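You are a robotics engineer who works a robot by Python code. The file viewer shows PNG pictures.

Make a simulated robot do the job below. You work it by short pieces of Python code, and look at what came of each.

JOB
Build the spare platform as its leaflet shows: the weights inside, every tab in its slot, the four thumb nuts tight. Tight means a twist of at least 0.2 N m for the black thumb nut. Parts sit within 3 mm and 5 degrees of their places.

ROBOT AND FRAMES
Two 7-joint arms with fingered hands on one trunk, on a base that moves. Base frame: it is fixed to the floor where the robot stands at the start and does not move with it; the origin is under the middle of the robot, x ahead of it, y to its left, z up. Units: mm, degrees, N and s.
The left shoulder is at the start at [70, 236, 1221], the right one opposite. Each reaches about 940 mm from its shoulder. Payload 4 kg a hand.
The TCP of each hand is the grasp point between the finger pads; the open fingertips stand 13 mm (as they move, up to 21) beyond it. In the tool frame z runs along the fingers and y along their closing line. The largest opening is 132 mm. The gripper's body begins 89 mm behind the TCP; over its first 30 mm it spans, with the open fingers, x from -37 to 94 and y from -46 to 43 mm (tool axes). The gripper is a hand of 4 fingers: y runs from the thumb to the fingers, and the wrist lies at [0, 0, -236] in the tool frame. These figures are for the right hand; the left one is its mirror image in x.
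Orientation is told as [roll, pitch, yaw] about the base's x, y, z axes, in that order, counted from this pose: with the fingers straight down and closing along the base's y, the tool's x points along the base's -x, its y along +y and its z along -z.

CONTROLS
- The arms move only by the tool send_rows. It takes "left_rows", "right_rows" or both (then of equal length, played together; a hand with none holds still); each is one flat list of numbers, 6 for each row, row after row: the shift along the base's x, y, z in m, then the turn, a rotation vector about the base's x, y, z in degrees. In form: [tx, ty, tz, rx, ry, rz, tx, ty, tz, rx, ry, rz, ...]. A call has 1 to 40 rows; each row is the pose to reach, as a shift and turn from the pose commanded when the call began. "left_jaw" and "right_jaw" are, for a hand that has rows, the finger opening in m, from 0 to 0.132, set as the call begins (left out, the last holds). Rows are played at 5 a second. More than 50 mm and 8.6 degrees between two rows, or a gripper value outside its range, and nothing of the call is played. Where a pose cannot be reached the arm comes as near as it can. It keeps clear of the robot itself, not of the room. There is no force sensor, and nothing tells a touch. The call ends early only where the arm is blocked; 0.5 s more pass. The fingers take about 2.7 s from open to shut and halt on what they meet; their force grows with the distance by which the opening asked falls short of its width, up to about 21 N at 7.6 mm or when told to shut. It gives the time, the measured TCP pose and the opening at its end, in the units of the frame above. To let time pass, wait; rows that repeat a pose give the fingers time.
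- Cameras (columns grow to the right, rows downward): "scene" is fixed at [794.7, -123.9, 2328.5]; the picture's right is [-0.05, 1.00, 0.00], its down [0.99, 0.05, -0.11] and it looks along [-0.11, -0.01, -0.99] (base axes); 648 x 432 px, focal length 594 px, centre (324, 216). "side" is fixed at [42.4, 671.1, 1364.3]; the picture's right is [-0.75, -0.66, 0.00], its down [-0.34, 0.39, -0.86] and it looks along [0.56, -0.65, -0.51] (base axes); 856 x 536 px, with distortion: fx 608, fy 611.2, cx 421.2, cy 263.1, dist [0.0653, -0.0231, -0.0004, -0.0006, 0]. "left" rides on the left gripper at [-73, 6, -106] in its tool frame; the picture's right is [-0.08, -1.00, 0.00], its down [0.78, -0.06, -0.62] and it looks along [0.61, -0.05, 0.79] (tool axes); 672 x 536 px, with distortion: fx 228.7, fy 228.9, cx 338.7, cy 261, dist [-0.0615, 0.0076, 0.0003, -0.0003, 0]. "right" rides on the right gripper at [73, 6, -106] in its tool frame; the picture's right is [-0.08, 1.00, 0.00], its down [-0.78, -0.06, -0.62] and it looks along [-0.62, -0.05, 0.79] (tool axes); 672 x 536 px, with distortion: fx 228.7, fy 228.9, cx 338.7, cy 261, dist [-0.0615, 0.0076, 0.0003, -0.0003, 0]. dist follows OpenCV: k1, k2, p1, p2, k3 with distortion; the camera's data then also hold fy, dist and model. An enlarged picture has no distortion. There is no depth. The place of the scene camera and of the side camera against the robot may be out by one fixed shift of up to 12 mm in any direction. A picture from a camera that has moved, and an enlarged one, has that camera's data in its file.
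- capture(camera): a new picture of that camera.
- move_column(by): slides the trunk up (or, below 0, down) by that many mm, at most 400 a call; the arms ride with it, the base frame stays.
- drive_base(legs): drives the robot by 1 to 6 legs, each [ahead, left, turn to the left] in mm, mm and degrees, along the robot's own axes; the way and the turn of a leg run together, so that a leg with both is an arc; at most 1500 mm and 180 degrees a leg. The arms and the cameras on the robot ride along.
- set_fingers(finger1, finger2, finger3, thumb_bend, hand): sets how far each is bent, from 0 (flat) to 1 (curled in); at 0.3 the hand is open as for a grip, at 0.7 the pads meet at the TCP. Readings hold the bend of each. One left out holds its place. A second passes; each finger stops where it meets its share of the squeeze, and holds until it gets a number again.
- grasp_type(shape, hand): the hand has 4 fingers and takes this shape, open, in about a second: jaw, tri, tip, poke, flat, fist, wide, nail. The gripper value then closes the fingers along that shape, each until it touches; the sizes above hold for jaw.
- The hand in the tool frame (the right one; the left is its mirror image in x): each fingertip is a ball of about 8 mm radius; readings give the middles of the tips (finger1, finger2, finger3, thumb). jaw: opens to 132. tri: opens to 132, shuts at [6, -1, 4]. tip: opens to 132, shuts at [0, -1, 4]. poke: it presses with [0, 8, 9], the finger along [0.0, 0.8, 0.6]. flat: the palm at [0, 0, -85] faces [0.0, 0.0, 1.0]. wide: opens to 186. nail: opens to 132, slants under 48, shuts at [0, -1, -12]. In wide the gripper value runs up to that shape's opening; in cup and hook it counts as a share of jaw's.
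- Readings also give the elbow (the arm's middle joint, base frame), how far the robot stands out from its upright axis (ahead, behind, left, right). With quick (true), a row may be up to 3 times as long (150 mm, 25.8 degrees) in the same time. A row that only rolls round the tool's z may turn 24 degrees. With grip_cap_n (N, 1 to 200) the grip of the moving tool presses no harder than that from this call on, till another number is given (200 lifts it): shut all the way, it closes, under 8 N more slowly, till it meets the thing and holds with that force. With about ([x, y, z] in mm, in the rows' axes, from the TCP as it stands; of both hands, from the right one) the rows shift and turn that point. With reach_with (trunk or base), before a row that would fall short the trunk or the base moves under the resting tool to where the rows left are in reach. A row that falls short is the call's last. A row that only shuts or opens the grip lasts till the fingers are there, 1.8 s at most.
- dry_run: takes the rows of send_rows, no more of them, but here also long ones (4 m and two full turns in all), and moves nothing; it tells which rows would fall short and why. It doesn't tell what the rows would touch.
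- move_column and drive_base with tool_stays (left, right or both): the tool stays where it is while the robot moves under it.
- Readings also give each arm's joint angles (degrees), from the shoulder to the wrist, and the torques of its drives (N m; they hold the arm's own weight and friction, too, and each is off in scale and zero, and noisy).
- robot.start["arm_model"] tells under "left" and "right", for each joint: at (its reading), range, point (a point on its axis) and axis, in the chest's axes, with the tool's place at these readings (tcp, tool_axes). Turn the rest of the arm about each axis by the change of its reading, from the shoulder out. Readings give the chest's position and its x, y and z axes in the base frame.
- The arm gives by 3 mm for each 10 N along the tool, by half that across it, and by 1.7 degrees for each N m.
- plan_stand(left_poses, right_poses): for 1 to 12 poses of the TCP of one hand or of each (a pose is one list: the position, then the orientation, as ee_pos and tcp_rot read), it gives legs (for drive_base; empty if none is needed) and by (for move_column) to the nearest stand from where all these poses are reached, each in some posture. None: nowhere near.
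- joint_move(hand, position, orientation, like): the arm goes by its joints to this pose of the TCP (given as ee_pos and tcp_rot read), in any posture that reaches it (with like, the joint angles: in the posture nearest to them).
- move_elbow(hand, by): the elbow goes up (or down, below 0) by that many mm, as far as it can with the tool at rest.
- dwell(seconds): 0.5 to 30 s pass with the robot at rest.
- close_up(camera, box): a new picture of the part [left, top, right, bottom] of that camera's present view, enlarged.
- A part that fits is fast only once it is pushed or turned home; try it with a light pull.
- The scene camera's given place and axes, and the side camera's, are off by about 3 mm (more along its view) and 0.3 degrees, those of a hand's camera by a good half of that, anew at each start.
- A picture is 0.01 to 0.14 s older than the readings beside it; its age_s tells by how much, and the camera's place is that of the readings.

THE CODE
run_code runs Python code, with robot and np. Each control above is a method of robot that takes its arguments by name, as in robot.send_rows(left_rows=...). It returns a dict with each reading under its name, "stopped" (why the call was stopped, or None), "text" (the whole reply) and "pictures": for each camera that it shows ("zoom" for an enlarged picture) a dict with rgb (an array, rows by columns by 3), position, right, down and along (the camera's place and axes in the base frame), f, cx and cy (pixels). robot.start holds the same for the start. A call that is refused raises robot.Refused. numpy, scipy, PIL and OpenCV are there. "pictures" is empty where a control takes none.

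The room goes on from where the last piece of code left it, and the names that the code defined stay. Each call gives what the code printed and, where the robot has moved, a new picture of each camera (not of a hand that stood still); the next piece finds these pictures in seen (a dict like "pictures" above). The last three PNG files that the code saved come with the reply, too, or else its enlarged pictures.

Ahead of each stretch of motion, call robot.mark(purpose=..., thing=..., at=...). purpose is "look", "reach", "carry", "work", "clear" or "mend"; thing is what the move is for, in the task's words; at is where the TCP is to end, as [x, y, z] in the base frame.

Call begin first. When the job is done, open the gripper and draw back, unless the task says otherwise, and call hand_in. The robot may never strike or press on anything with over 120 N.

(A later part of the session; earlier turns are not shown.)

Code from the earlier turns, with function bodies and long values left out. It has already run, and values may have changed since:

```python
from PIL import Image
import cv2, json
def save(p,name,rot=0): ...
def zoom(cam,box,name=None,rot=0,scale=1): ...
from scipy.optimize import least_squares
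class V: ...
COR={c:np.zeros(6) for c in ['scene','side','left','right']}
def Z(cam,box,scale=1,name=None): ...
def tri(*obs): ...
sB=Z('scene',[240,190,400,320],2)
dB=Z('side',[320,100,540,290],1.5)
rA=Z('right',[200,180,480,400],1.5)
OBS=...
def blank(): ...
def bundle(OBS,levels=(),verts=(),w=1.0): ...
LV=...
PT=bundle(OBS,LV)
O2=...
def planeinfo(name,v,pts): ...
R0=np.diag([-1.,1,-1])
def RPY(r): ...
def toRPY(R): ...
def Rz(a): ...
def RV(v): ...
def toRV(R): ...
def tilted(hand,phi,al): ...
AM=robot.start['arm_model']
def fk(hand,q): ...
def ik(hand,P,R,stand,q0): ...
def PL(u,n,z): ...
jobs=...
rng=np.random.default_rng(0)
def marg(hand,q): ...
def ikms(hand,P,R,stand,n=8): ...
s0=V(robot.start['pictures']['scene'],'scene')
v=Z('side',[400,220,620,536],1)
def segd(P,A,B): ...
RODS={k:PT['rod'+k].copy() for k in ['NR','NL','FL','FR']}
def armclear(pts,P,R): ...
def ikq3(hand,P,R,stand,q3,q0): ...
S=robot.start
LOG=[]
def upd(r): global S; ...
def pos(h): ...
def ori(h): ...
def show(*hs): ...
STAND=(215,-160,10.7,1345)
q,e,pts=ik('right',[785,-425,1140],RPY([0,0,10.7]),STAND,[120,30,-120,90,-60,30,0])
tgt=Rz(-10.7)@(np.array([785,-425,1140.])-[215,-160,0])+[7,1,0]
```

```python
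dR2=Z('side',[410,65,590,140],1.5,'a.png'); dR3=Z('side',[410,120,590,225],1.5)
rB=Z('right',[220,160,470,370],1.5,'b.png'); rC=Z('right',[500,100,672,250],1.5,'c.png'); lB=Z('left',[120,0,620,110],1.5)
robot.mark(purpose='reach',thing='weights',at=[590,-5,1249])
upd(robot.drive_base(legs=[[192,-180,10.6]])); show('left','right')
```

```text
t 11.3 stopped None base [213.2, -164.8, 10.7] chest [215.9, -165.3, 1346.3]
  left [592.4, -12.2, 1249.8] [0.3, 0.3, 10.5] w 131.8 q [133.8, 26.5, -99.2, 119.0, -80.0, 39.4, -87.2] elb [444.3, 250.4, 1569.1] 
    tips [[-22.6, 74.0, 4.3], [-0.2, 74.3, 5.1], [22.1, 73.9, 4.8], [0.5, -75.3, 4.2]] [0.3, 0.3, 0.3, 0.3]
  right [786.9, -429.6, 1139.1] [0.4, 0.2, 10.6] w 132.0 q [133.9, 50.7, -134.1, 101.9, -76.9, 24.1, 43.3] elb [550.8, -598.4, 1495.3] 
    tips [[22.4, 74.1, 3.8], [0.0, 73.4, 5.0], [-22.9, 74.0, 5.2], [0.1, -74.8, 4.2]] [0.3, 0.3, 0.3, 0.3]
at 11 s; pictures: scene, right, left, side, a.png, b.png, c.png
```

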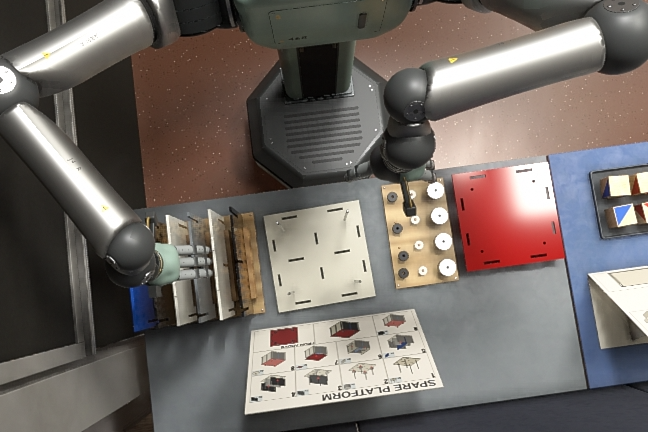

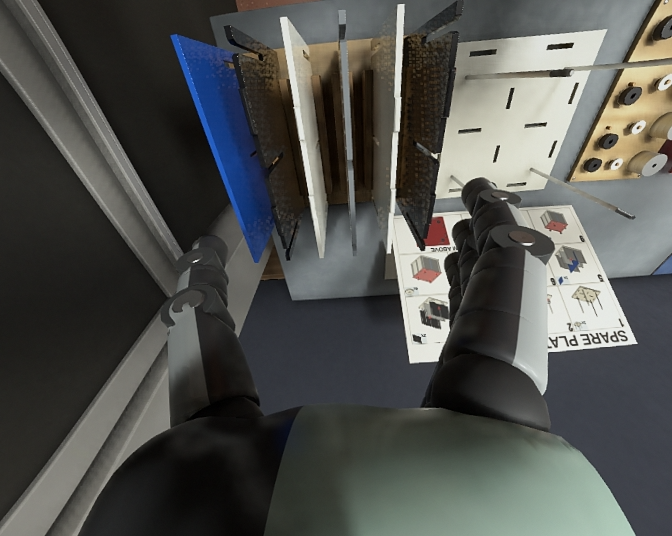

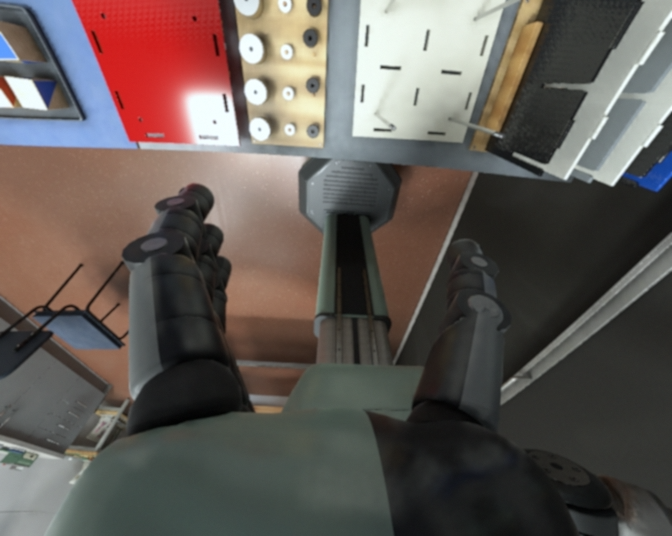

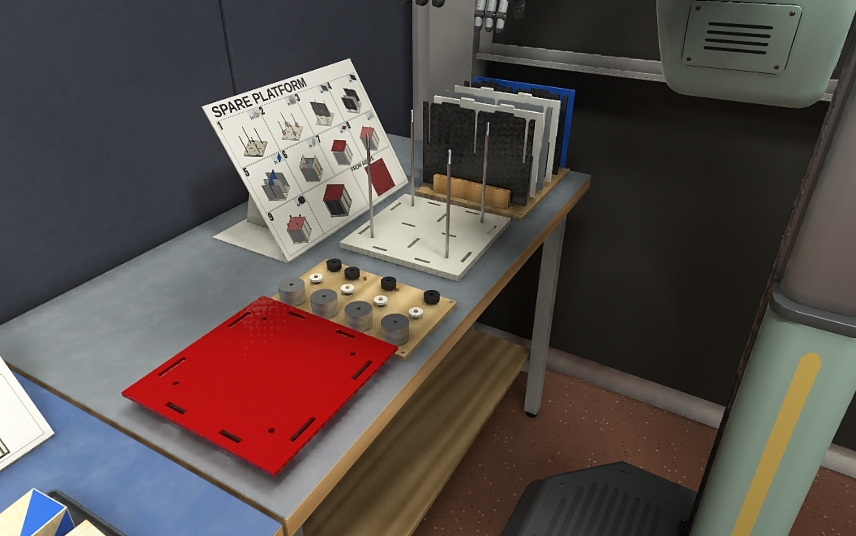

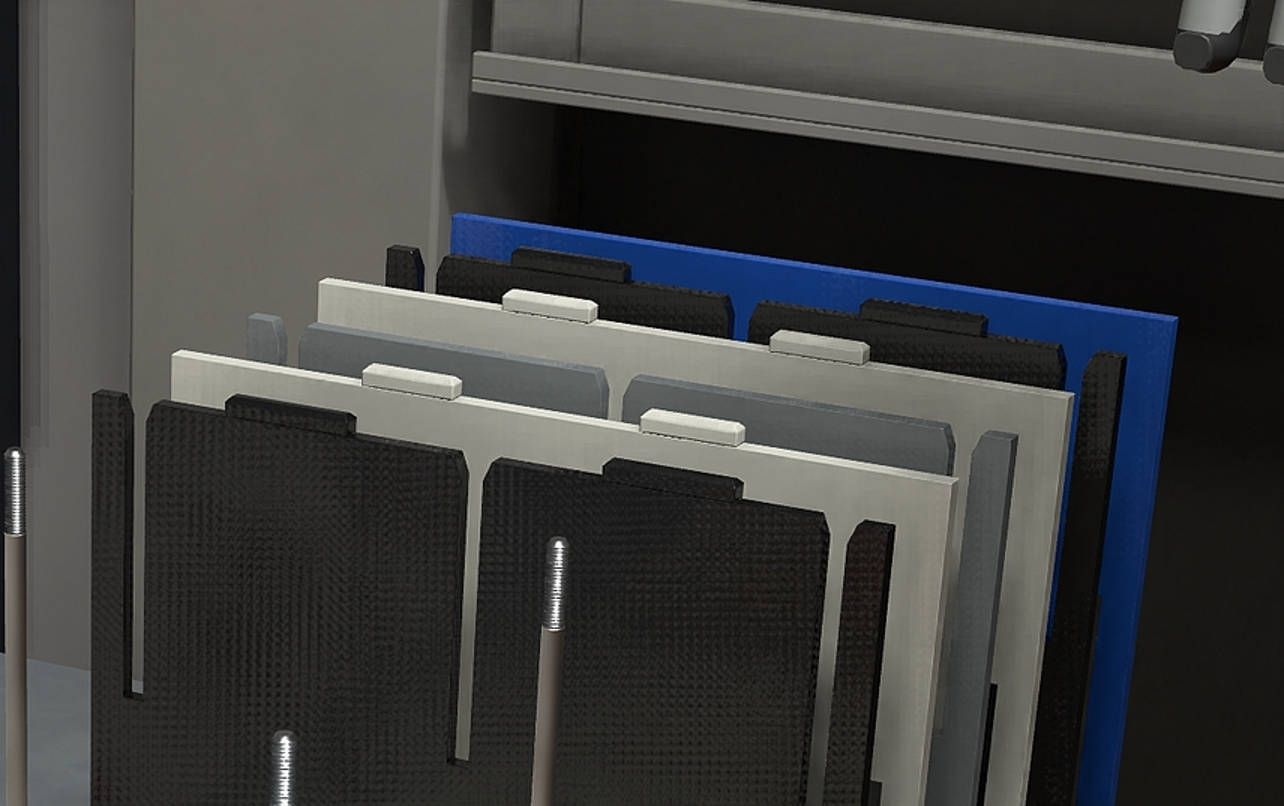

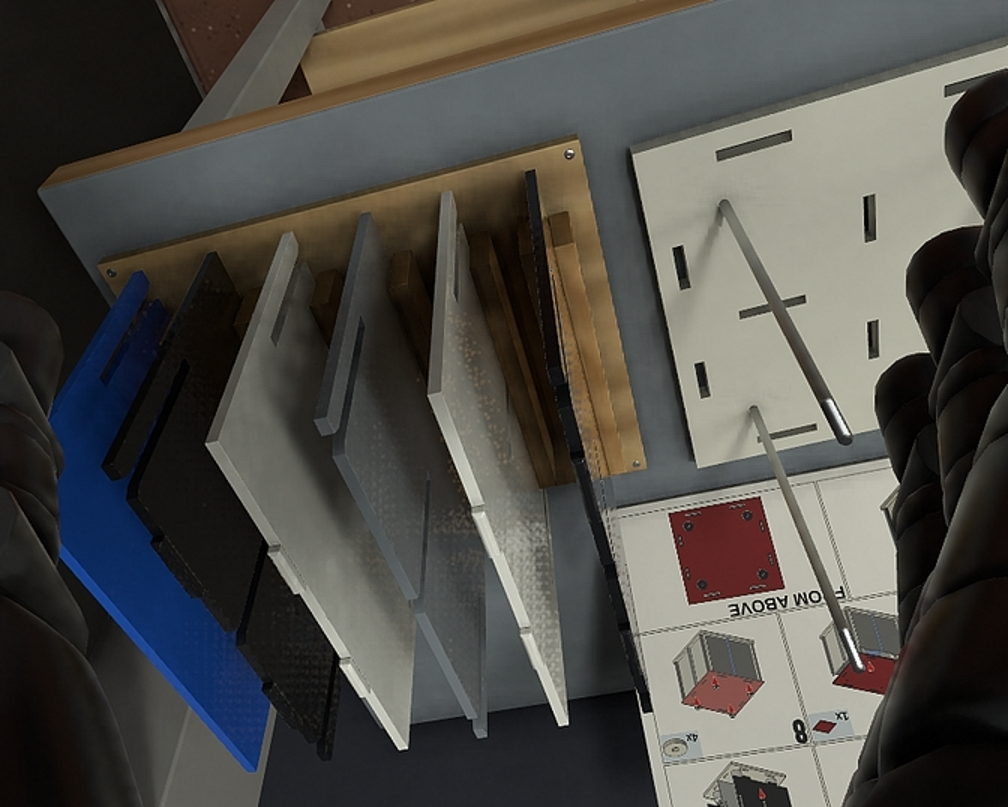

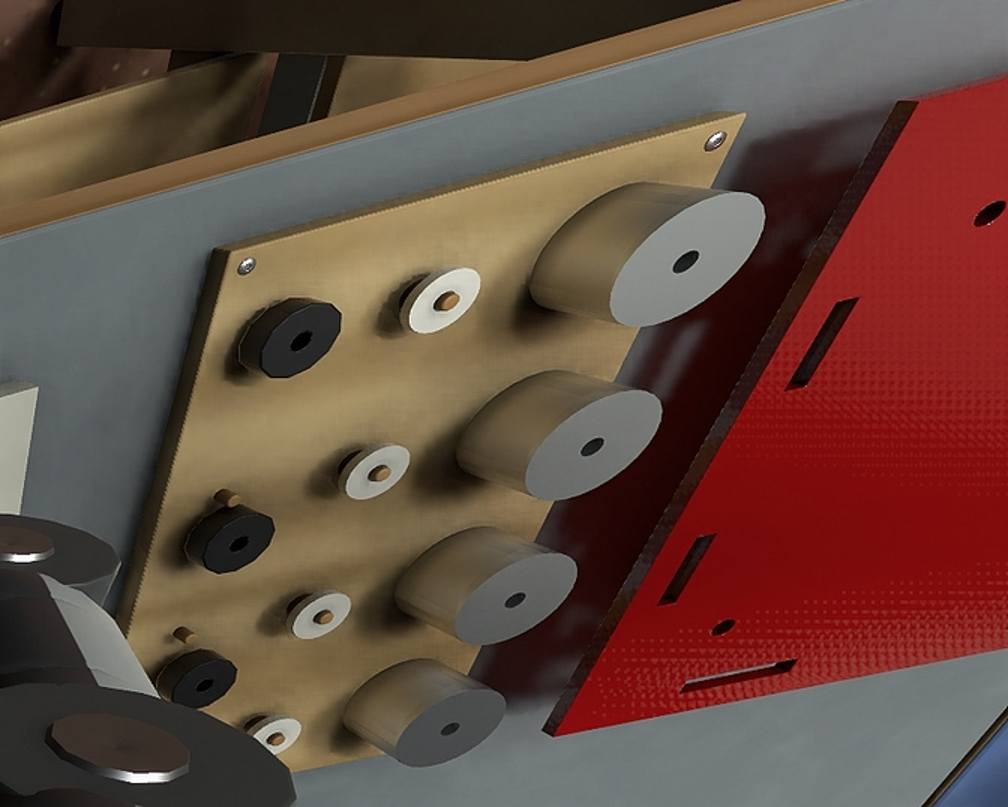

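```python
def overlay(v,pts,name,lines=(),r=5):
    im=v.rgb.copy()
    for k,P in (pts.items() if isinstance(pts,dict) else enumerate(pts)):
        C,R=v.pose()
        if (np.asarray(P)-C)@R[:,2]<10: continue
        p=v.proj(P)-0.5
        if 0<=p[0]<im.shape[1] and 0<=p[1]<im.shape[0]:
            q=tuple(int(round(a*8)) for a in p); cv2.circle(im,q,8*r,(0,255,0),1,cv2.LINE_AA,3); cv2.circle(im,q,4,(0,255,0),-1,cv2.LINE_AA,3)
    for L in lines:
        p=v.proj(np.array(L))-0.5; cv2.polylines(im,[np.round(p*8).astype(np.int32)],False,(255,0,255),1,cv2.LINE_AA,3)
    Image.fromarray(im).save(name)
for k,o in O2.items(): PT[k]=tri(*o)[0]
rD=Z('right',[420,10,672,230],1.5); overlay(rD,PT,'a.png')
rE=Z('right',[160,0,470,270],1.5); overlay(rE,PT,'b.png')
lC=Z('left',[220,0,500,160],1.5); overlay(lC,PT,'c.png')
```

```text
at 11 s; pictures: a.png, b.png, c.png
```

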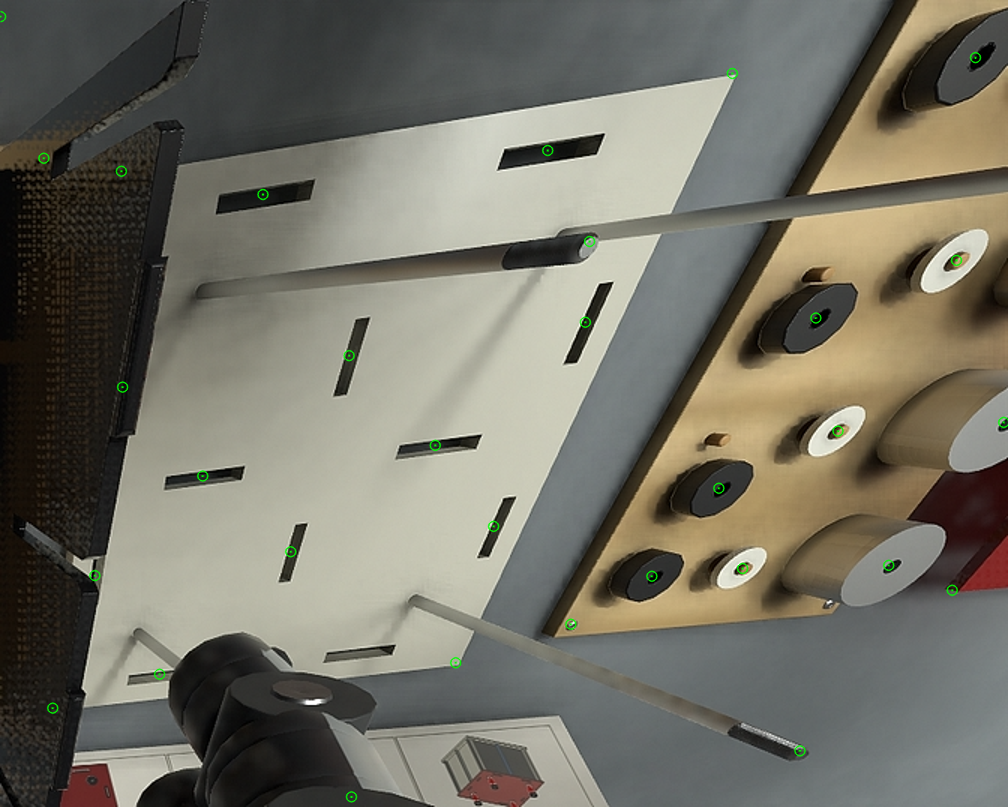

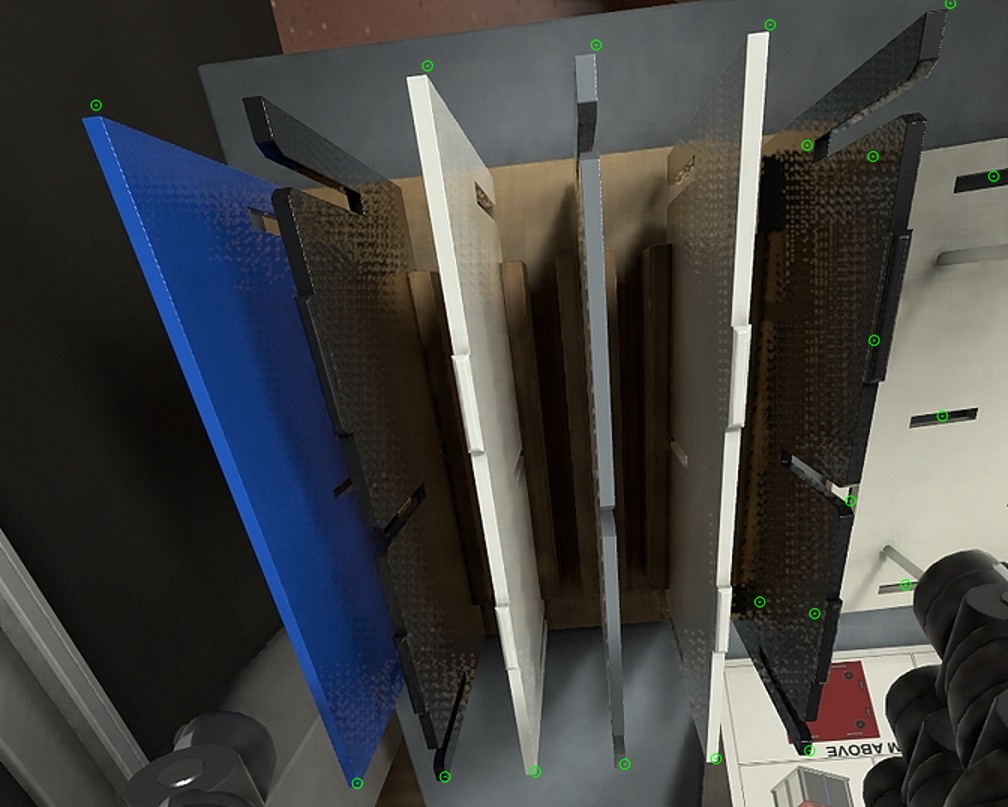

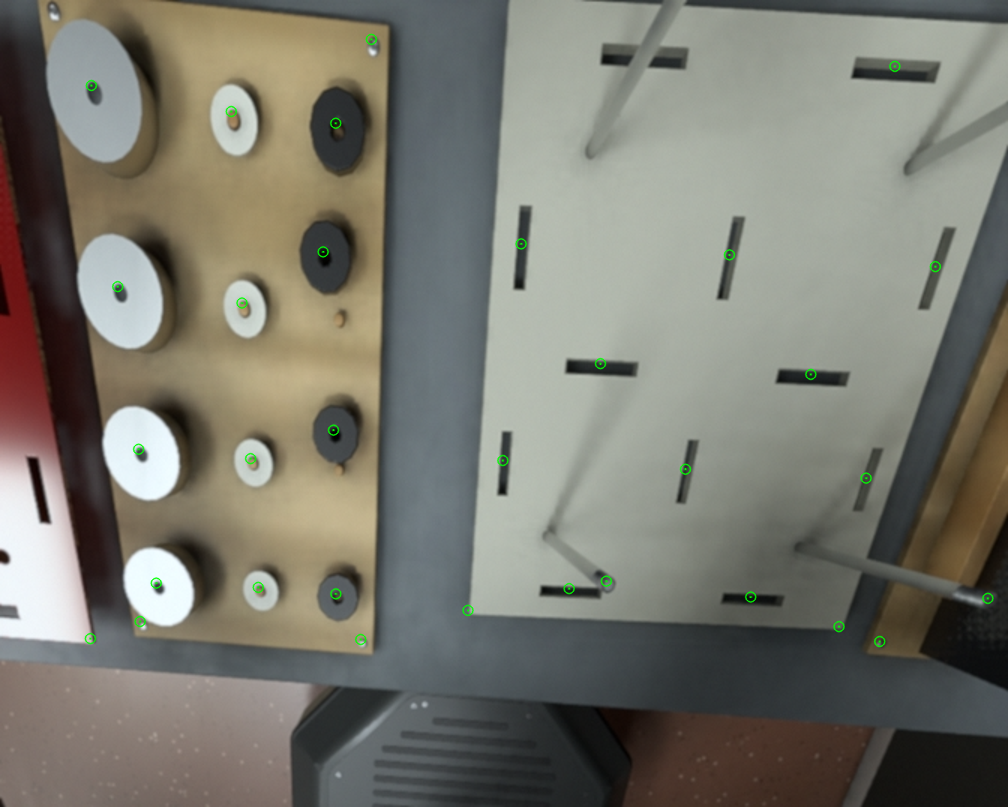

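```python
OBS.update(O2)
def add(v,d):
    for k,p in d.items(): OBS.setdefault(k,[]).append((v,p))
add(rB,dict(bNR=(630,150),bFR=(696,467),sl_N1=(754,145),sl_R1=(681,267),sl_R2=(702,380),sl_C1=(869,217),sl_C2=(873,339),rk_s1=(570,153),rk_s2=(636,464),rodNR=(846,439),rodFR=(861,669),pF_cream1=(568,725),pN_cream2=(217,443),pF_cream2=(409,749)))
add(rC,dict(w1=(686,262),w2=(592,447),w3=(515,600),w4=(450,729),tr_s1=(246,265),tr_s2=(715,141),n1=(301,341),n2=(238,543),n3=(204,685),pg1=(450,299),pg2=(381,474),pg3=(325,618),lhFR=(723,627),lNR=(917,100),lFR=(556,736)))
add(rD,dict(bNL=(735,75),bFL=(461,663),sl_N1=(265,196),sl_N2=(551,151),sl_C1=(351,356),sl_L1=(589,323),sl_M1=(204,478),sl_M2=(438,447),sl_C2=(293,552),sl_L2=(497,527),rodNR=(589,248),rodFL=(804,754),n1=(982,57),n2=(821,318),n3=(723,488),n4=(656,576),w4=(894,566),tr_s3=(574,625)))
add(rE,dict(pN_blue=(101,116),pN_cream2=(427,76),pN_grey=(596,55),pN_cream1=(770,32),pF_cream1=(716,761),pF_cream2=(535,773),pF_blue=(357,785)))
add(lC,dict(w4=(94,93),w3=(120,294),w2=(141,454),w1=(158,588),n4=(337,131),n3=(326,258),n2=(336,434),tr_s3=(373,47),tr_s1=(363,643),tr_s2=(143,625),bNL=(470,614),sl_L2=(523,248),sl_L1=(505,464),sl_M2=(602,368),sl_M1=(812,377),sl_C2=(731,258),sl_C1=(687,472),sl_F1=(896,70),sl_R2=(937,268),sl_R1=(868,480),sl_N2=(570,592),sl_N1=(752,599)))
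OBS['sl_M1']=[o for o in OBS['sl_M1'] if o[0] is not rA]
def shot(v): return (v.cam,)+tuple(np.round(v.C0,1))
def bundle(OBS,levels=(),sp=0.5,sr=0.1):
    names=list(OBS); P0=np.array([PT[k] if k in PT else tri(*OBS[k])[0] for k in names]); cams=list(COR)
    views={}
    for i,k in enumerate(names):
        for v,px in OBS[k]: views.setdefault(id(v),[v,[],[]]); views[id(v)][1].append(i); views[id(v)][2].append(px)
    shots=sorted({shot(v[0]) for v in views.values() if v[0].cam in('left','right')}); ns=len(shots)
    def un(x): return {c:x[6*i:6*i+6] for i,c in enumerate(cams)}, x[24:27], x[27:27+6*ns].reshape(-1,6), x[27+6*ns:].reshape(-1,3)
    Lx=[[names.index(k) for k in L] for L in levels]
    def res(x):
        cor,sh,D,P=un(x); r=[]
        for v,ii,px in views.values():
            c=cor[v.cam]+(D[shots.index(shot(v))] if v.cam in('left','right') else 0)
            r.append((v.proj(P[ii],{v.cam:c})-np.array(px)).ravel())
        for c in cams:
            v={'scene':sB,'side':dB}.get(c)
            if v: r+=[(v.R0@cor[c][:3]-sh)/3,cor[c][3:]/0.25]
            else: r+=[cor[c][:3]/1.5,cor[c][3:]/0.2]
        r+=[sh/7,(D[:,:3]/sp).ravel(),(D[:,3:]/sr).ravel()]
        for L in Lx: z=P[L,2]; r.append((z-z.mean())/0.2)
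        return np.concatenate(r)
    s=least_squares(res,np.r_[np.concatenate([COR[c] for c in cams]),np.zeros(3+6*ns),P0.ravel()],loss='soft_l1',f_scale=1.5,max_nfev=30)
    cor,sh,D,P=un(s.x); COR.update(cor); print('shift',sh,'rms',np.sqrt(np.mean(s.fun**2)))
    for k,d in zip(shots,D): print(k[0],np.array(k[1:]),d)
    return dict(zip(names,P))
PT=bundle(OBS,LV); print(COR)
for k in PT:
    if k[0] in 'wnp' or k.startswith('rod') or k in('bNL','lNR'): print(k,PT[k])
blank()
```

```text
shift [ 1.5   3.87 -4.75] rms 0.5578787586361131
left [ 476.9   88.3 1229. ] [ 0.08  0.31  0.08 -0.07  0.06 -0.05]
left [ 664.     7.5 1353.6] [-0.08 -0.2  -0.15  0.1  -0.1   0.04]
right [ 390.  -307.  1209.5] [-0.02 -0.19  0.2  -0.02  0.1   0.05]
right [ 444.6 -358.3 1246.4] [ 0.06  0.35  0.43  0.02 -0.04  0.02]
right [ 715.1 -436.4 1244.8] [-0.02 -0.16 -0.61 -0.02 -0.09 -0.04]
{'scene': array([ 4.28,  2.7 ,  3.14, -0.03, -0.06, -0.12]), 'side': array([-3.52,  7.24,  1.73, -0.05,  0.03, -0.2 ]), 'left': array([-0.06,  0.87, -0.61,  0.08, -0.12, -0.02]), 'right': array([ 0.13, -0.19,  0.88, -0.09, -0.13,  0.11])}
bNL [584.84 -42.49 793.45]
rodNR [ 674.64 -232.2   999.2 ]
rodNL [639.01 -76.   999.32]
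rodFL [795.12 -40.34 999.3 ]
rodFR [ 830.89 -196.56  999.31]
w1 [551.99 152.37 819.04]
w2 [617.14 164.9  818.96]
w3 [682.01 177.37 818.92]
w4 [747.09 189.91 818.91]
n1 [572.9   44.05 803.89]
n2 [653.9   60.8  803.81]
n3 [723.41  79.35 803.78]
n4 [767.55  81.39 803.77]
pg1 [563.13  93.03 803.47]
pg2 [628.38 105.42 803.3 ]
pg3 [693.42 117.96 803.29]
pg4 [758.47 130.55 803.29]
lNR [508.84 192.13 819.58]
pF_blue [ 933.41 -530.62  982.65]
pF_black2 [ 924.27 -483.45  982.38]
pF_cream2 [ 915.23 -435.68  982.83]
pF_grey [ 906.19 -388.53  982.34]
pF_cream1 [ 897.11 -341.47  982.79]
pF_black1 [ 887.38 -293.78  982.61]
pN_blue [ 687.09 -577.55  983.59]
pN_cream1 [ 651.03 -388.38  983.76]
pN_black1 [ 642.07 -341.05  983.96]
pN_cream2 [ 669.3 -482.4  984.8]
pN_grey [ 659.92 -435.7   982.6 ]
at 11 s; pictures: z.png
```

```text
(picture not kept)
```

```python
from scipy.spatial.transform import Slerp
d0=V(robot.start['pictures']['side'],'side')
for p in [(588,10),(586,36),(458,10),(466,27)]:
    Q=d0.onplane(p,[0,81,0],[0,1,0]); print(p,R0.T@(Q-[401.6,81,1125.6]))
CMD={}
def sync(*hs):
    for h in hs: CMD[h]=(pos(h),ori(h))
sync('left','right')
def plan(P0,Rs0,wps,v=220,w=40,acc=450,blend=30):
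    # wps: (P,R[,vmax]) ; returns poses at 5 Hz, corners rounded
    K=[(np.array(P0,float),Rs0)]+[(np.array(x[0],float),x[1]) for x in wps]; vm=[x[2] if len(x)>2 else v for x in wps]
    n=len(wps); L=[]
    for i in range(n):
        d=np.linalg.norm(K[i+1][0]-K[i][0]); a=np.linalg.norm(toRV(K[i+1][1]@K[i][1].T)); L.append(max(d,a*min(vm[i],v)/w,1e-3))
    cum=np.r_[0,np.cumsum(L)]
    def lin(s):
        i=min(np.searchsorted(cum,s,side='right')-1,n-1); t=(s-cum[i])/L[i]
        return K[i][0]*(1-t)+K[i+1][0]*t, RV(t*toRV(K[i+1][1]@K[i][1].T))@K[i][1], i
    bl=blend if isinstance(blend,(list,tuple)) else [blend]*n
    def at(s):
        for j in range(1,n):
            b=min(bl[j-1],L[j-1]*0.5,L[j]*0.5)
            if b>0 and abs(s-cum[j])<b:
                t=(s-cum[j]+b)/(2*b); A=lin(cum[j]-b); B=lin(cum[j]+b); C=K[j]
                P=(1-t)**2*A[0]+2*t*(1-t)*C[0]+t*t*B[0]
                R=RV((1-t)**2*toRV(A[1]@C[1].T)+t*t*toRV(B[1]@C[1].T))@C[1]
                return P,R
        return lin(s)[:2]
    N=400; ss=np.linspace(0,cum[-1],N+1); ds=ss[1]
    vv=np.array([vm[min(np.searchsorted(cum,s,side='right')-1,n-1)] for s in ss],float); vv[0]=vv[-1]=0
    for i in range(1,N+1): vv[i]=min(vv[i],np.sqrt(vv[i-1]**2+2*acc*ds))
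    for i in range(N-1,-1,-1): vv[i]=min(vv[i],np.sqrt(vv[i+1]**2+2*acc*ds))
    T=np.r_[0,np.cumsum(2*ds/(vv[1:]+vv[:-1]))]; m=max(1,int(np.ceil(T[-1]/0.2-1e-6)))
    return [at(min(np.interp(T[-1]*k/m,T,ss),cum[-1])) for k in range(1,m+1)]
def rows_of(h,poses):
    P0,Rs=CMD[h]; out=[]; prev=np.zeros(3)
    for P,R in poses:
        rv=toRV(R@Rs.T); a=np.linalg.norm(rv)
        if a>1e-6:
            c=[rv*(a+360*k)/a for k in (-1,0,1)]; rv=min(c,key=lambda x:np.linalg.norm(x-prev))
        prev=rv; out+=list((P-P0)/1000)+list(rv)
    return [float(x) for x in out]
def play(poses,jaw=None,dry=False,**kw):
    # poses: {hand:[(P,R)...]}
    n=max(len(p) for p in poses.values()); poses={h:p+[p[-1]]*(n-len(p)) for h,p in poses.items()}
    k=int(np.ceil(n/40)); step=int(np.ceil(n/k))
    for i in range(0,n,step):
        a={h+'_rows':rows_of(h,p[i:i+step]) for h,p in poses.items()}
        if dry: print(robot.dry_run(**a)['text']); return
        if jaw and i==0: a.update({h+'_jaw':x/1000 for h,x in jaw.items()})
        r=upd(robot.send_rows(**a,**kw))
        for h,p in poses.items(): CMD[h]=p[i:i+step][-1]
        if r['stopped']: print('STOPPED',r['stopped']); return r
    return r
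def go(h,wps,jaw=None,dry=False,hold=0,cap=None,**kw):
    p=plan(*CMD[h],wps,**kw); p+=[p[-1]]*hold
    return play({h:p},jaw={h:jaw} if jaw is not None else None,dry=dry,**({'grip_cap_n':cap} if cap else {}))
def err(h): return pos(h)-CMD[h][0], toRV(ori(h)@CMD[h][1].T)
def mark(p,t,at): robot.mark(purpose=p,thing=t,at=[float(x) for x in at])
def tipsW(h): return pos(h)+np.array(S[h+'_fingertips'])@ori(h).T
RW=tilted('left',148,31)
G=np.array([*PT['w1'][:2],813.5]); P=G-RW[:,2]*11+[0,0,45]
go('left',[(P+[0,0,60],RW),(P,RW,120)],dry=True)
mark('reach','weight',P)
upd(robot.grasp_type(shape='tri',hand='left')); show('left')
go('left',[(P+[0,0,60],RW),(P,RW,120)],jaw=54); show('left'); print(err('left'),tipsW('left'))
```

```text
(588, 10) [  56.72   -0.   -137.04]
(586, 36) [  58.37    0.   -112.71]
(458, 10) [-106.43    0.   -120.78]
(466, 27) [ -93.89    0.   -103.65]
every row is in reach
left fingertips at the last pose, as now bent (base frame): [[491.0, 104.0, 852.0], [507.0, 93.0, 864.0], [524.0, 83.0, 876.0], [586.0, 221.0, 866.0]]
t 12.2 stopped None base [213.2, -164.8, 10.7] chest [214.6, -164.1, 1347.1]
  left [590.8, -9.5, 1250.3] [0.2, 0.2, 10.5] w 131.9 q [133.8, 26.5, -99.2, 119.1, -80.0, 39.3, -87.1] elb [444.9, 246.3, 1568.2] 
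    tips [[-22.6, 74.0, 4.3], [-0.2, 74.3, 5.1], [22.7, 100.5, -10.9], [0.0, -75.4, 3.0]] [0.3, 0.3, 0.02, 0.28]
t 18.0 stopped None base [213.2, -164.8, 10.7] chest [213.7, -163.9, 1345.6]
  left [543.8, 155.4, 869.9] [-0.4, 30.9, 147.7] w 53.7 q [74.4, 78.8, -123.8, 127.8, -15.1, -24.0, -20.1] elb [255.6, 426.1, 1303.2] 
    tips [[-22.9, 34.1, 4.6], [-0.1, 33.3, 5.7], [22.7, 100.5, -10.9], [-0.3, -36.5, 4.2]] [0.54, 0.54, 0.01, 0.53]
(array([-3.39,  0.03,  1.97]), array([ 0.34, -0.1 , -0.09])) [[511.09 135.78 853.99]
 [528.53 125.71 864.76]
 [502.1   62.78 890.31]
 [564.81 185.33 866.36]]
at 18 s; pictures: scene, left, side
```

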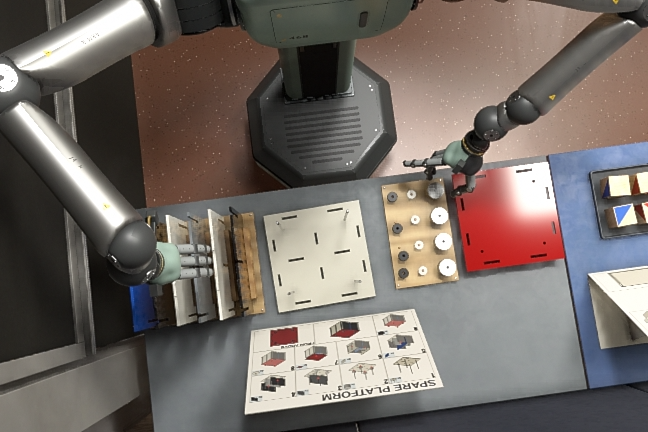

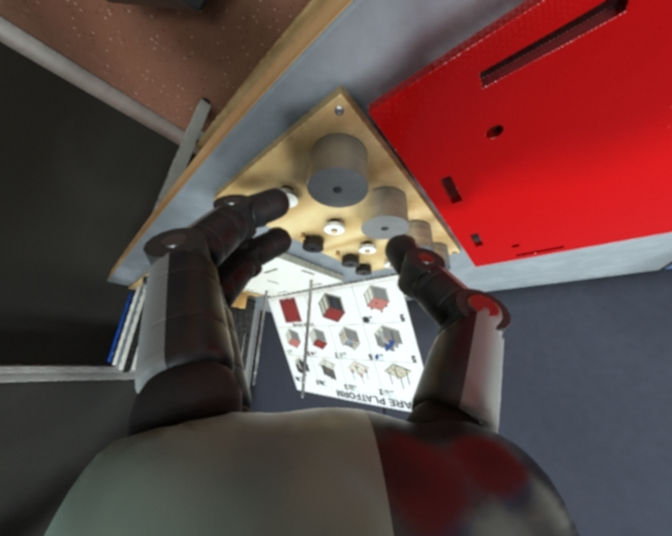

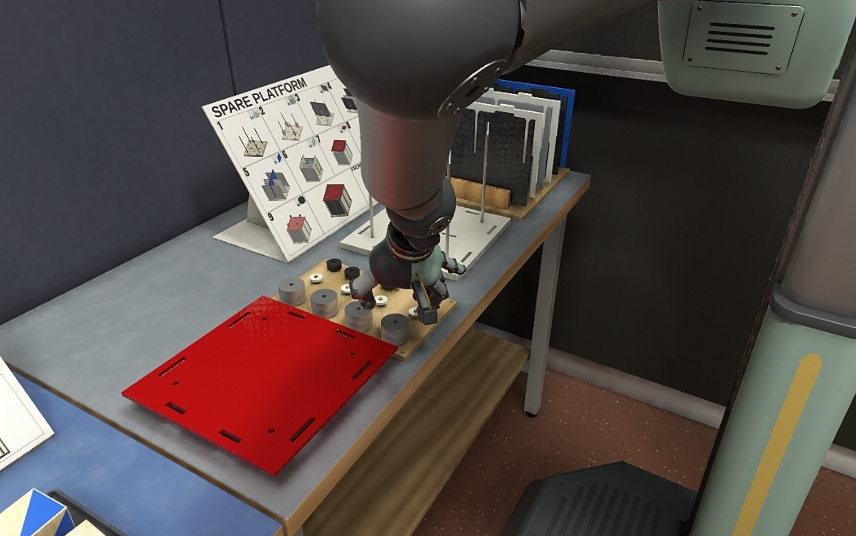

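```python
def around(cam,P,half,scale=1.5,name=None):
    # zoom centred on a 3D point; half = half width in pixels of the plain picture
    p=robot.capture(camera=cam)['pictures'][cam]; v=V(p,cam); C,R=v.pose(); q=(np.asarray(P,float)-C)@R; x,y=q[0]/q[2],q[1]/q[2]
    if 'dist' in p:
        k1,k2=p['dist'][:2]; r2=x*x+y*y; s=1+k1*r2+k2*r2*r2; x*=s;y*=s
    u,w=p['cx']+p['f']*x,p['cy']+p.get('fy',p['f'])*y; H,W=v.rgb.shape[:2]; hh=half*H/W
    u=np.clip(u,half,W-half); w=np.clip(w,hh,H-hh)
    return Z(cam,[u-half,w-hh,u+half,w+hh],scale,name)
def circ(c,r,z=None,n=48):
    t=np.linspace(0,2*np.pi,n+1); c=np.array(c,float)
    if z is not None: c=np.array([c[0],c[1],z])
    return c+r*np.c_[np.cos(t),np.sin(t),0*t]
pts=dict(PT); pts.update({'t%d'%i:t for i,t in enumerate(tipsW('left'))})
lD=around('left',PT['w1'],100); overlay(lD,pts,'a.png',[circ(PT['w1'],21)])
v=around('scene',PT['w1'],54,1.5); overlay(v,pts,'b.png')
```

```text
at 18 s; pictures: a.png, b.png
```

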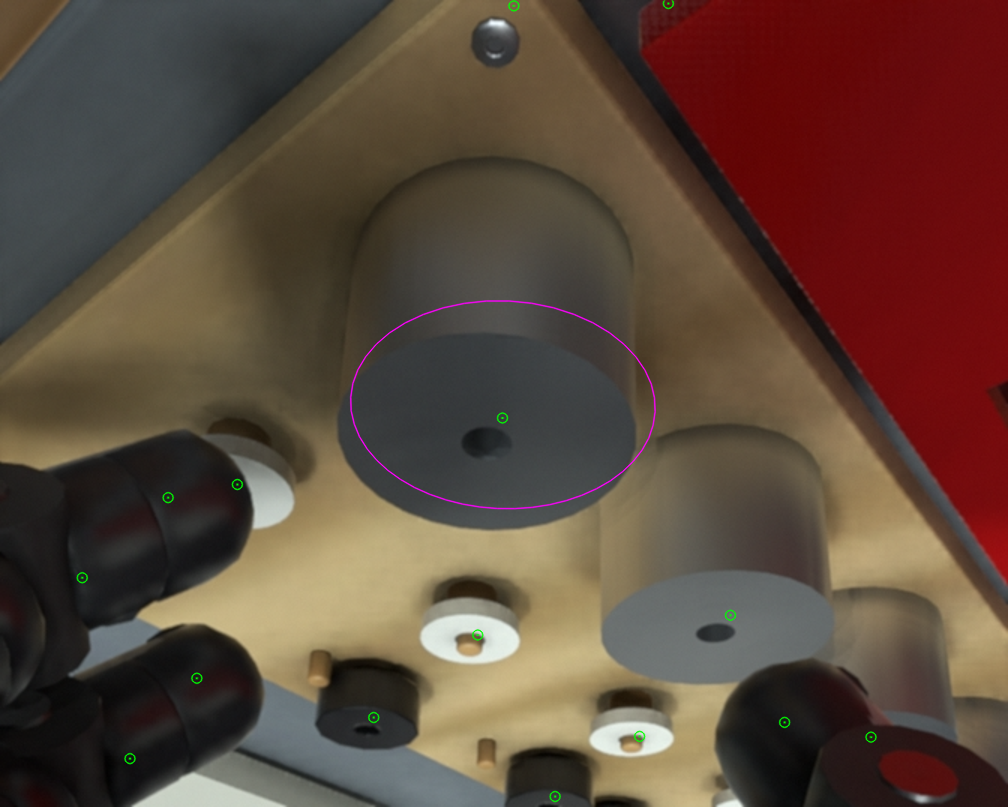

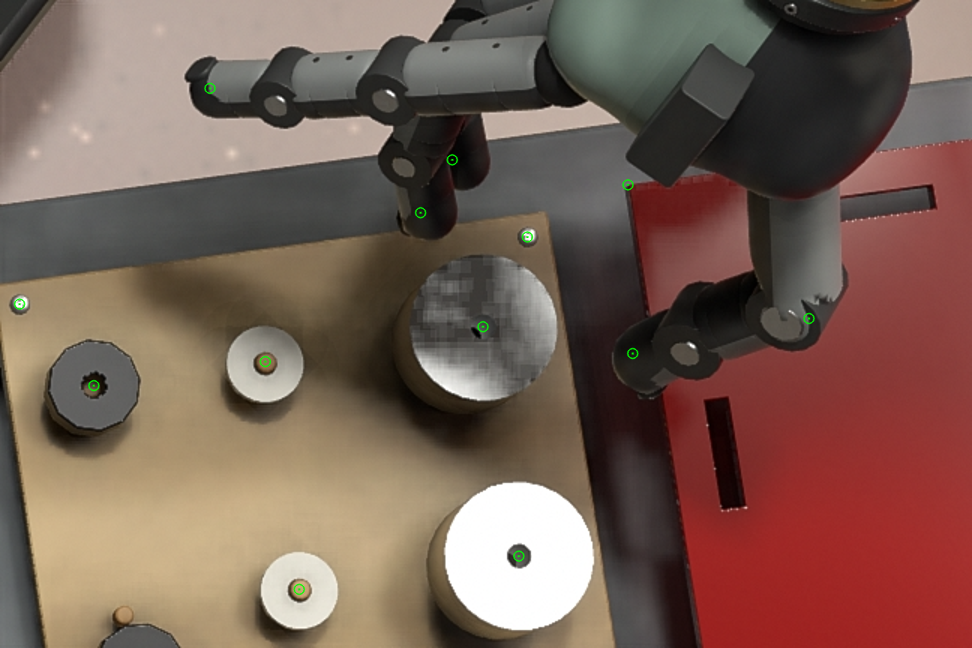

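```python
lE=Z('left',[400,0,672,270],1.5); overlay(lE,pts,'a.png')
lF=Z('left',[220,230,440,420],1.5); overlay(lF,pts,'b.png')
v=around('side',pos('left')+[0,0,20],75); overlay(v,pts,'c.png')
```

```text
at 18 s; pictures: a.png, b.png, c.png
```

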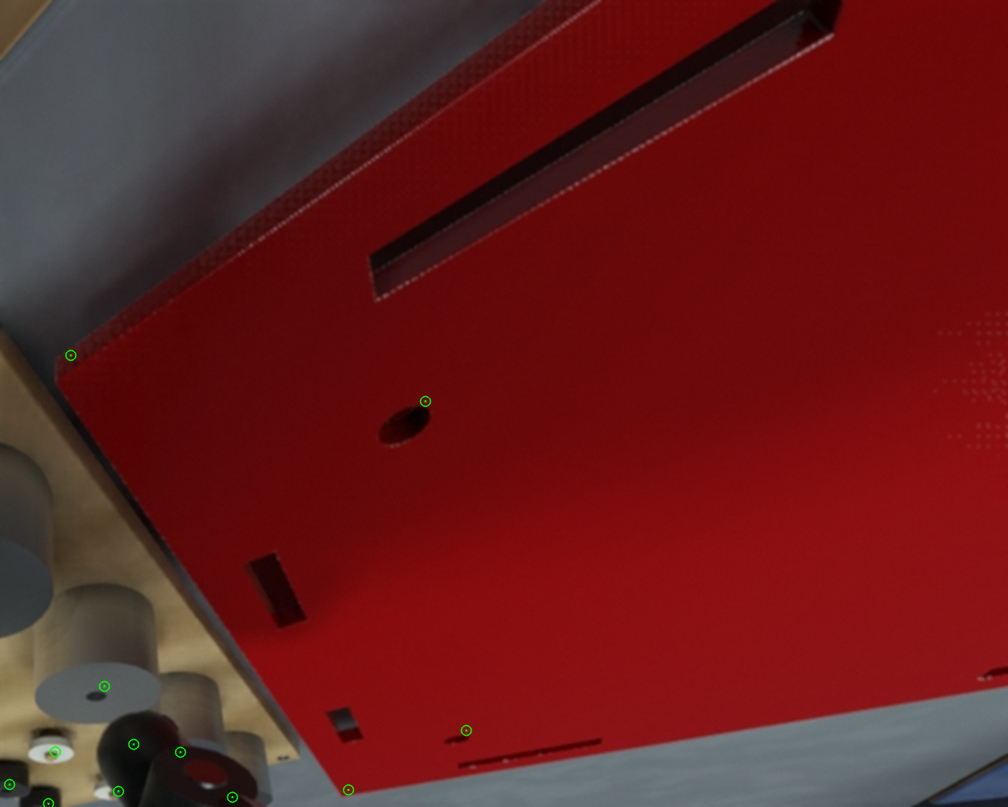

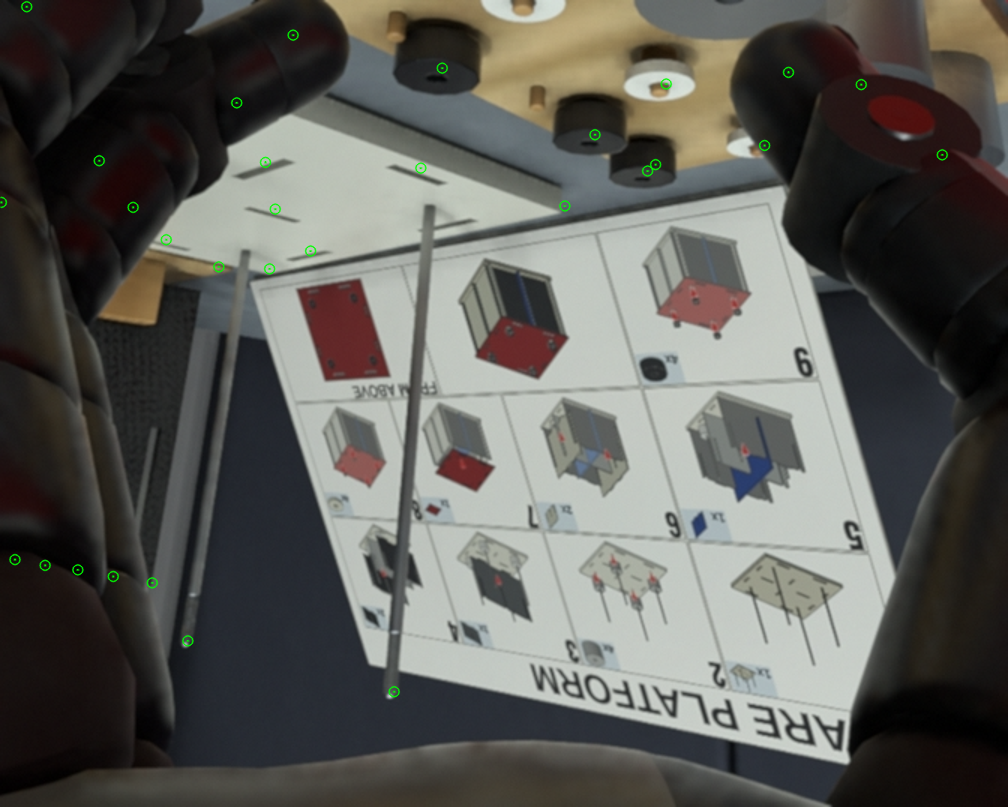

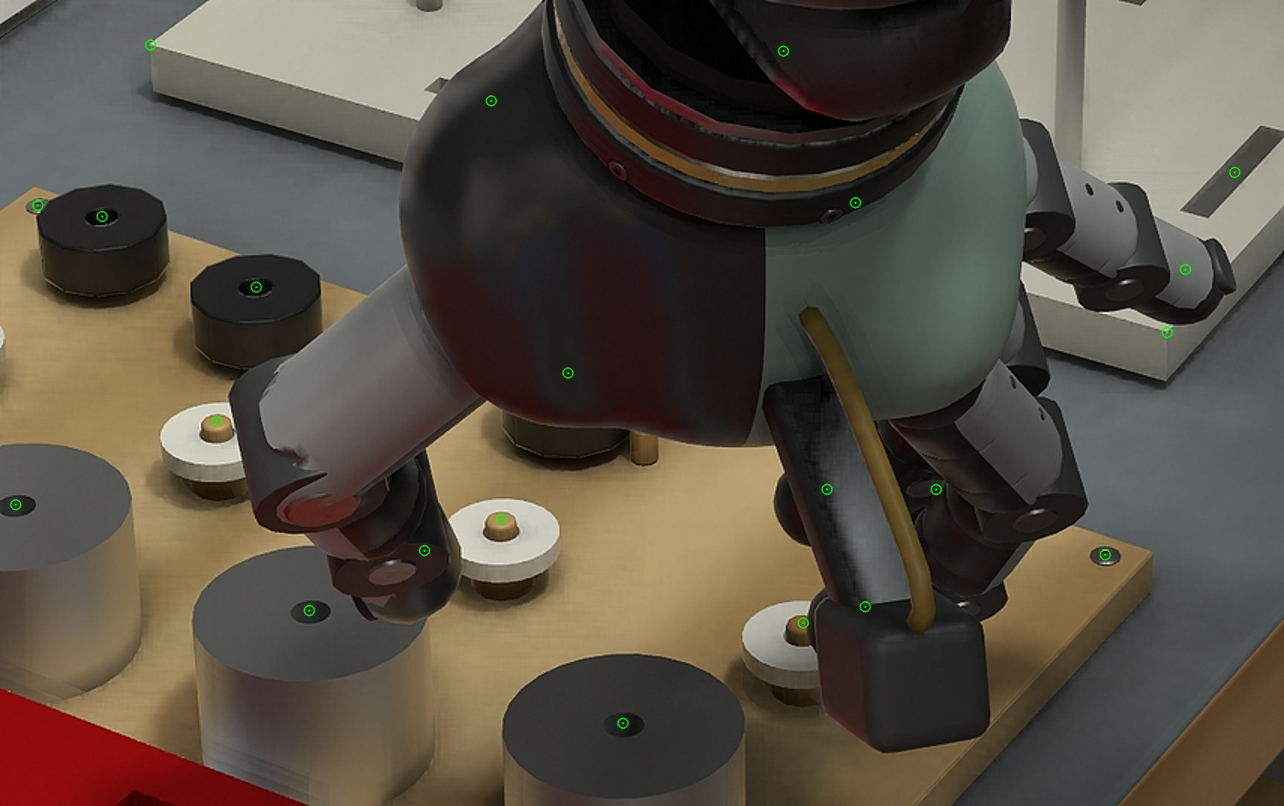

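```python
add(lD,dict(tr_s2=(495,42),w1=(486,443),w2=(715,633),pg2=(469,646),pg3=(631,745),n2=(367,730)))
add(lE,dict(lNR=(56,380),lhNR=(404,426),lhFR=(456,740),lFR=(342,797),w3=(96,696)))
add(lF,dict(rodFL=(390,697),rodFR=(185,646),bFL=(561,211),sl_L2=(417,175),sl_M2=(263,169),sl_C2=(272,215),n3=(589,142),n4=(643,178)))
def pnp(h,obs,prior=True):
    # obs: (view,P,px) ; returns true-minus-read shift and turn of the tool (base axes)
    P,R=pos(h),ori(h)
    def res(x):
        D=RV(x[3:]); r=[]
        for v,Q,px in obs: r+=list(v.proj(P+D.T@(np.array(Q)-P-x[:3]))-px)
        return np.r_[r,x[:3]/3,x[3:]/0.3]
    s=least_squares(res,np.zeros(6),loss='soft_l1',f_scale=1.5); return s.x,np.sqrt(np.mean(s.fun[:-6]**2))
def obs_of(*vs): return [(v,PT[k],px) for k in OBS for v,px in OBS[k] if any(v is w for w in vs)]
print(pnp('left',obs_of(lD,lE,lF)))
PT=bundle(OBS,LV,sp=1.0,sr=0.12); print(COR); print(PT['w1'],PT['rodFR'])
x,_=pnp('left',obs_of(lD,lE,lF)); print(x,_)
Pt=pos('left')+x[:3]; Rt=RV(x[3:])@ori('left')
for p in [(391,573),(320,510)]: print('side',Rt.T@(v.onplane(p,Pt-Rt[:,0]*10,Rt[:,0])-Pt))
for p in [(1035,520),(965,606)]: print('side f1',Rt.T@(v.onplane(p,Pt-Rt[:,0]*33,Rt[:,0])-Pt))
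vs=around('scene',PT['w1'],54,1.5)
for p in [(685,353),(778,322)]: print('scene',Rt.T@(vs.onplane(p,Pt+Rt[:,0]*10,Rt[:,0])-Pt))
print(Rt.T@(vs.onplane((403,166),Pt+Rt[:,0]*10,Rt[:,0])-Pt))
pts=dict(PT); pts.update({'t%d'%i:t for i,t in enumerate(Pt+np.array(S['left_fingertips'])@Rt.T)}); overlay(vs,pts,'a.png',r=28)
```

```text
(array([-1.63,  3.37, -1.8 , -0.  ,  0.08, -0.04]), np.float64(16.29375868635615))
shift [ 2.36  2.26 -5.26] rms 4.257229472416776
left [443.7 213.1 921.9] [ 0.29 -0.37 -0.27  0.04 -0.03  0.  ]
left [ 476.9   88.3 1229. ] [ 0.3   0.82 -0.06 -0.03  0.06 -0.05]
left [ 664.     7.5 1353.6] [-0.13 -0.2  -0.17  0.03 -0.08  0.05]
right [ 390.  -307.  1209.5] [-0.19 -0.08  0.52 -0.05  0.1   0.06]
right [ 444.6 -358.3 1246.4] [ 0.01  0.85  0.82  0.05 -0.04  0.02]
right [ 715.1 -436.4 1244.8] [ 0.04 -0.41 -0.96 -0.04 -0.1  -0.04]
{'scene': array([ 3.17,  2.71,  4.57, -0.05, -0.05, -0.11]), 'side': array([-3.45,  5.24,  4.1 , -0.06,  0.03, -0.19]), 'left': array([ 1.1 ,  0.36, -1.28,  0.11, -0.13, -0.  ]), 'right': array([-0.33,  0.61,  0.99, -0.11, -0.12,  0.11])}
[552.96 150.87 820.37] [ 831.15 -197.42 1000.4 ]
[-0.27  0.4  -0.32  0.01  0.04 -0.03] 16.198879491788517
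side [-10.   -45.38 -16.76]
side [-10.   -58.85 -44.7 ]
side f1 [-33.    50.87 -49.34]
side f1 [-33.    44.74 -19.35]
scene [ 10.   -45.26 -15.43]
scene [ 10.   -58.44 -44.61]
[ 10.    46.08 -13.23]
at 18 s; pictures: a.png
```

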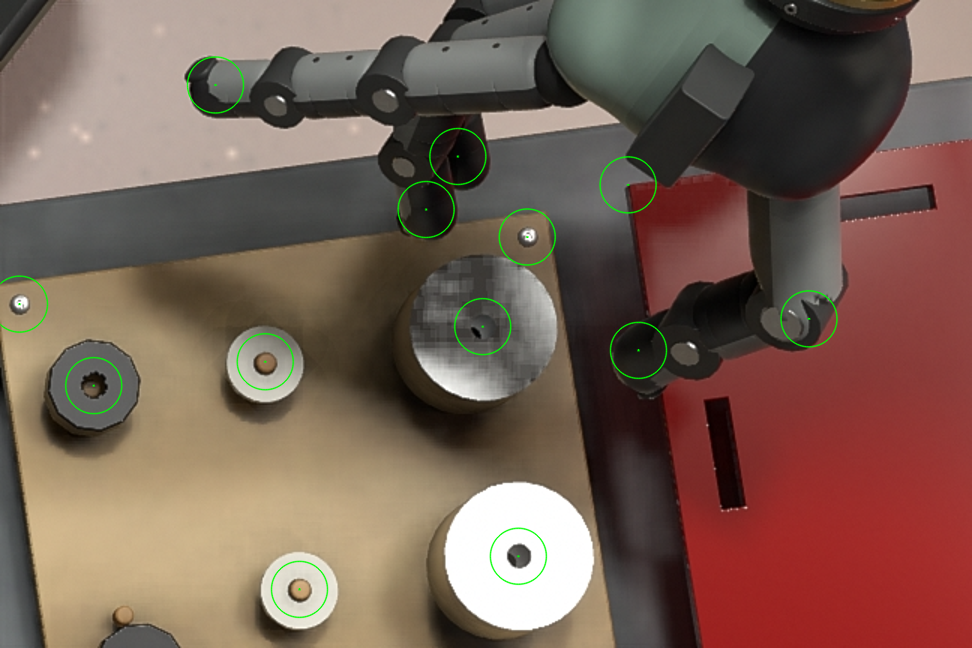

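```python
def prune(th=8):
    for k in OBS:
        keep=[]
        for v_,px in OBS[k]:
            e=np.linalg.norm(v_.proj(PT[k])-px)
            if e>th+(12 if v_.cam in('left','right') else 0): print('drop',k,v_.cam,px,round(e))
            else: keep.append((v_,px))
        OBS[k]=keep
prune()
PT=bundle(OBS,LV,sp=1.0,sr=0.12); print(COR); print(PT['w1'],PT['rodFR'],PT['bNL'],PT['tr_s1'])
x,_=pnp('left',obs_of(lD,lE,lF)); print(x,_)
for xx in (50,57):
  print([ (Rt.T@(vs.onplane(p,Pt+Rt[:,0]*xx,Rt[:,0])-Pt)).round(0) for p in [(627,157),(668,185),(683,92),(727,120)]])
vb=V(seen['side'],'side'); 
Z('side',[440,0,560,70],1.5,'a.png')
Image.fromarray(d0.rgb[0:120,440:620]).resize((900,600),Image.BICUBIC).save('b.png')
```

```text
drop w3 left (96, 696) 99
shift [ 2.34  2.27 -5.26] rms 0.5606273263166985
left [443.7 213.1 921.9] [ 0.29 -0.41 -0.24  0.04 -0.03 -0.01]
left [ 476.9   88.3 1229. ] [ 0.3   0.8  -0.05 -0.04  0.06 -0.05]
left [ 664.     7.5 1353.6] [-0.13 -0.16 -0.21  0.03 -0.08  0.05]
right [ 390.  -307.  1209.5] [-0.19 -0.08  0.52 -0.05  0.1   0.06]
right [ 444.6 -358.3 1246.4] [ 0.01  0.84  0.81  0.05 -0.04  0.02]
right [ 715.1 -436.4 1244.8] [ 0.05 -0.41 -0.96 -0.03 -0.1  -0.04]
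{'scene': array([ 3.24,  2.71,  4.62, -0.05, -0.05, -0.11]), 'side': array([-3.39,  5.19,  4.07, -0.06,  0.03, -0.19]), 'left': array([ 1.14,  0.35, -1.27,  0.1 , -0.14, -0.01]), 'right': array([-0.28,  0.6 ,  0.98, -0.11, -0.11,  0.11])}
[552.9  150.9  820.42] [ 831.11 -197.35 1000.42] [585.68 -43.52 794.78] [549.01  21.86 790.7 ]
[-0.26  0.38 -0.37 -0.    0.05 -0.03] 0.6024130297831423
[array([  50.,    4., -101.]), array([  50.,   -9., -101.]), array([  50.,    3., -130.]), array([  50.,  -10., -131.])]
[array([  57.,    4., -108.]), array([  57.,   -8., -108.]), array([  57.,    4., -137.]), array([  57.,   -9., -137.])]
at 18 s; pictures: a.png, b.png
```

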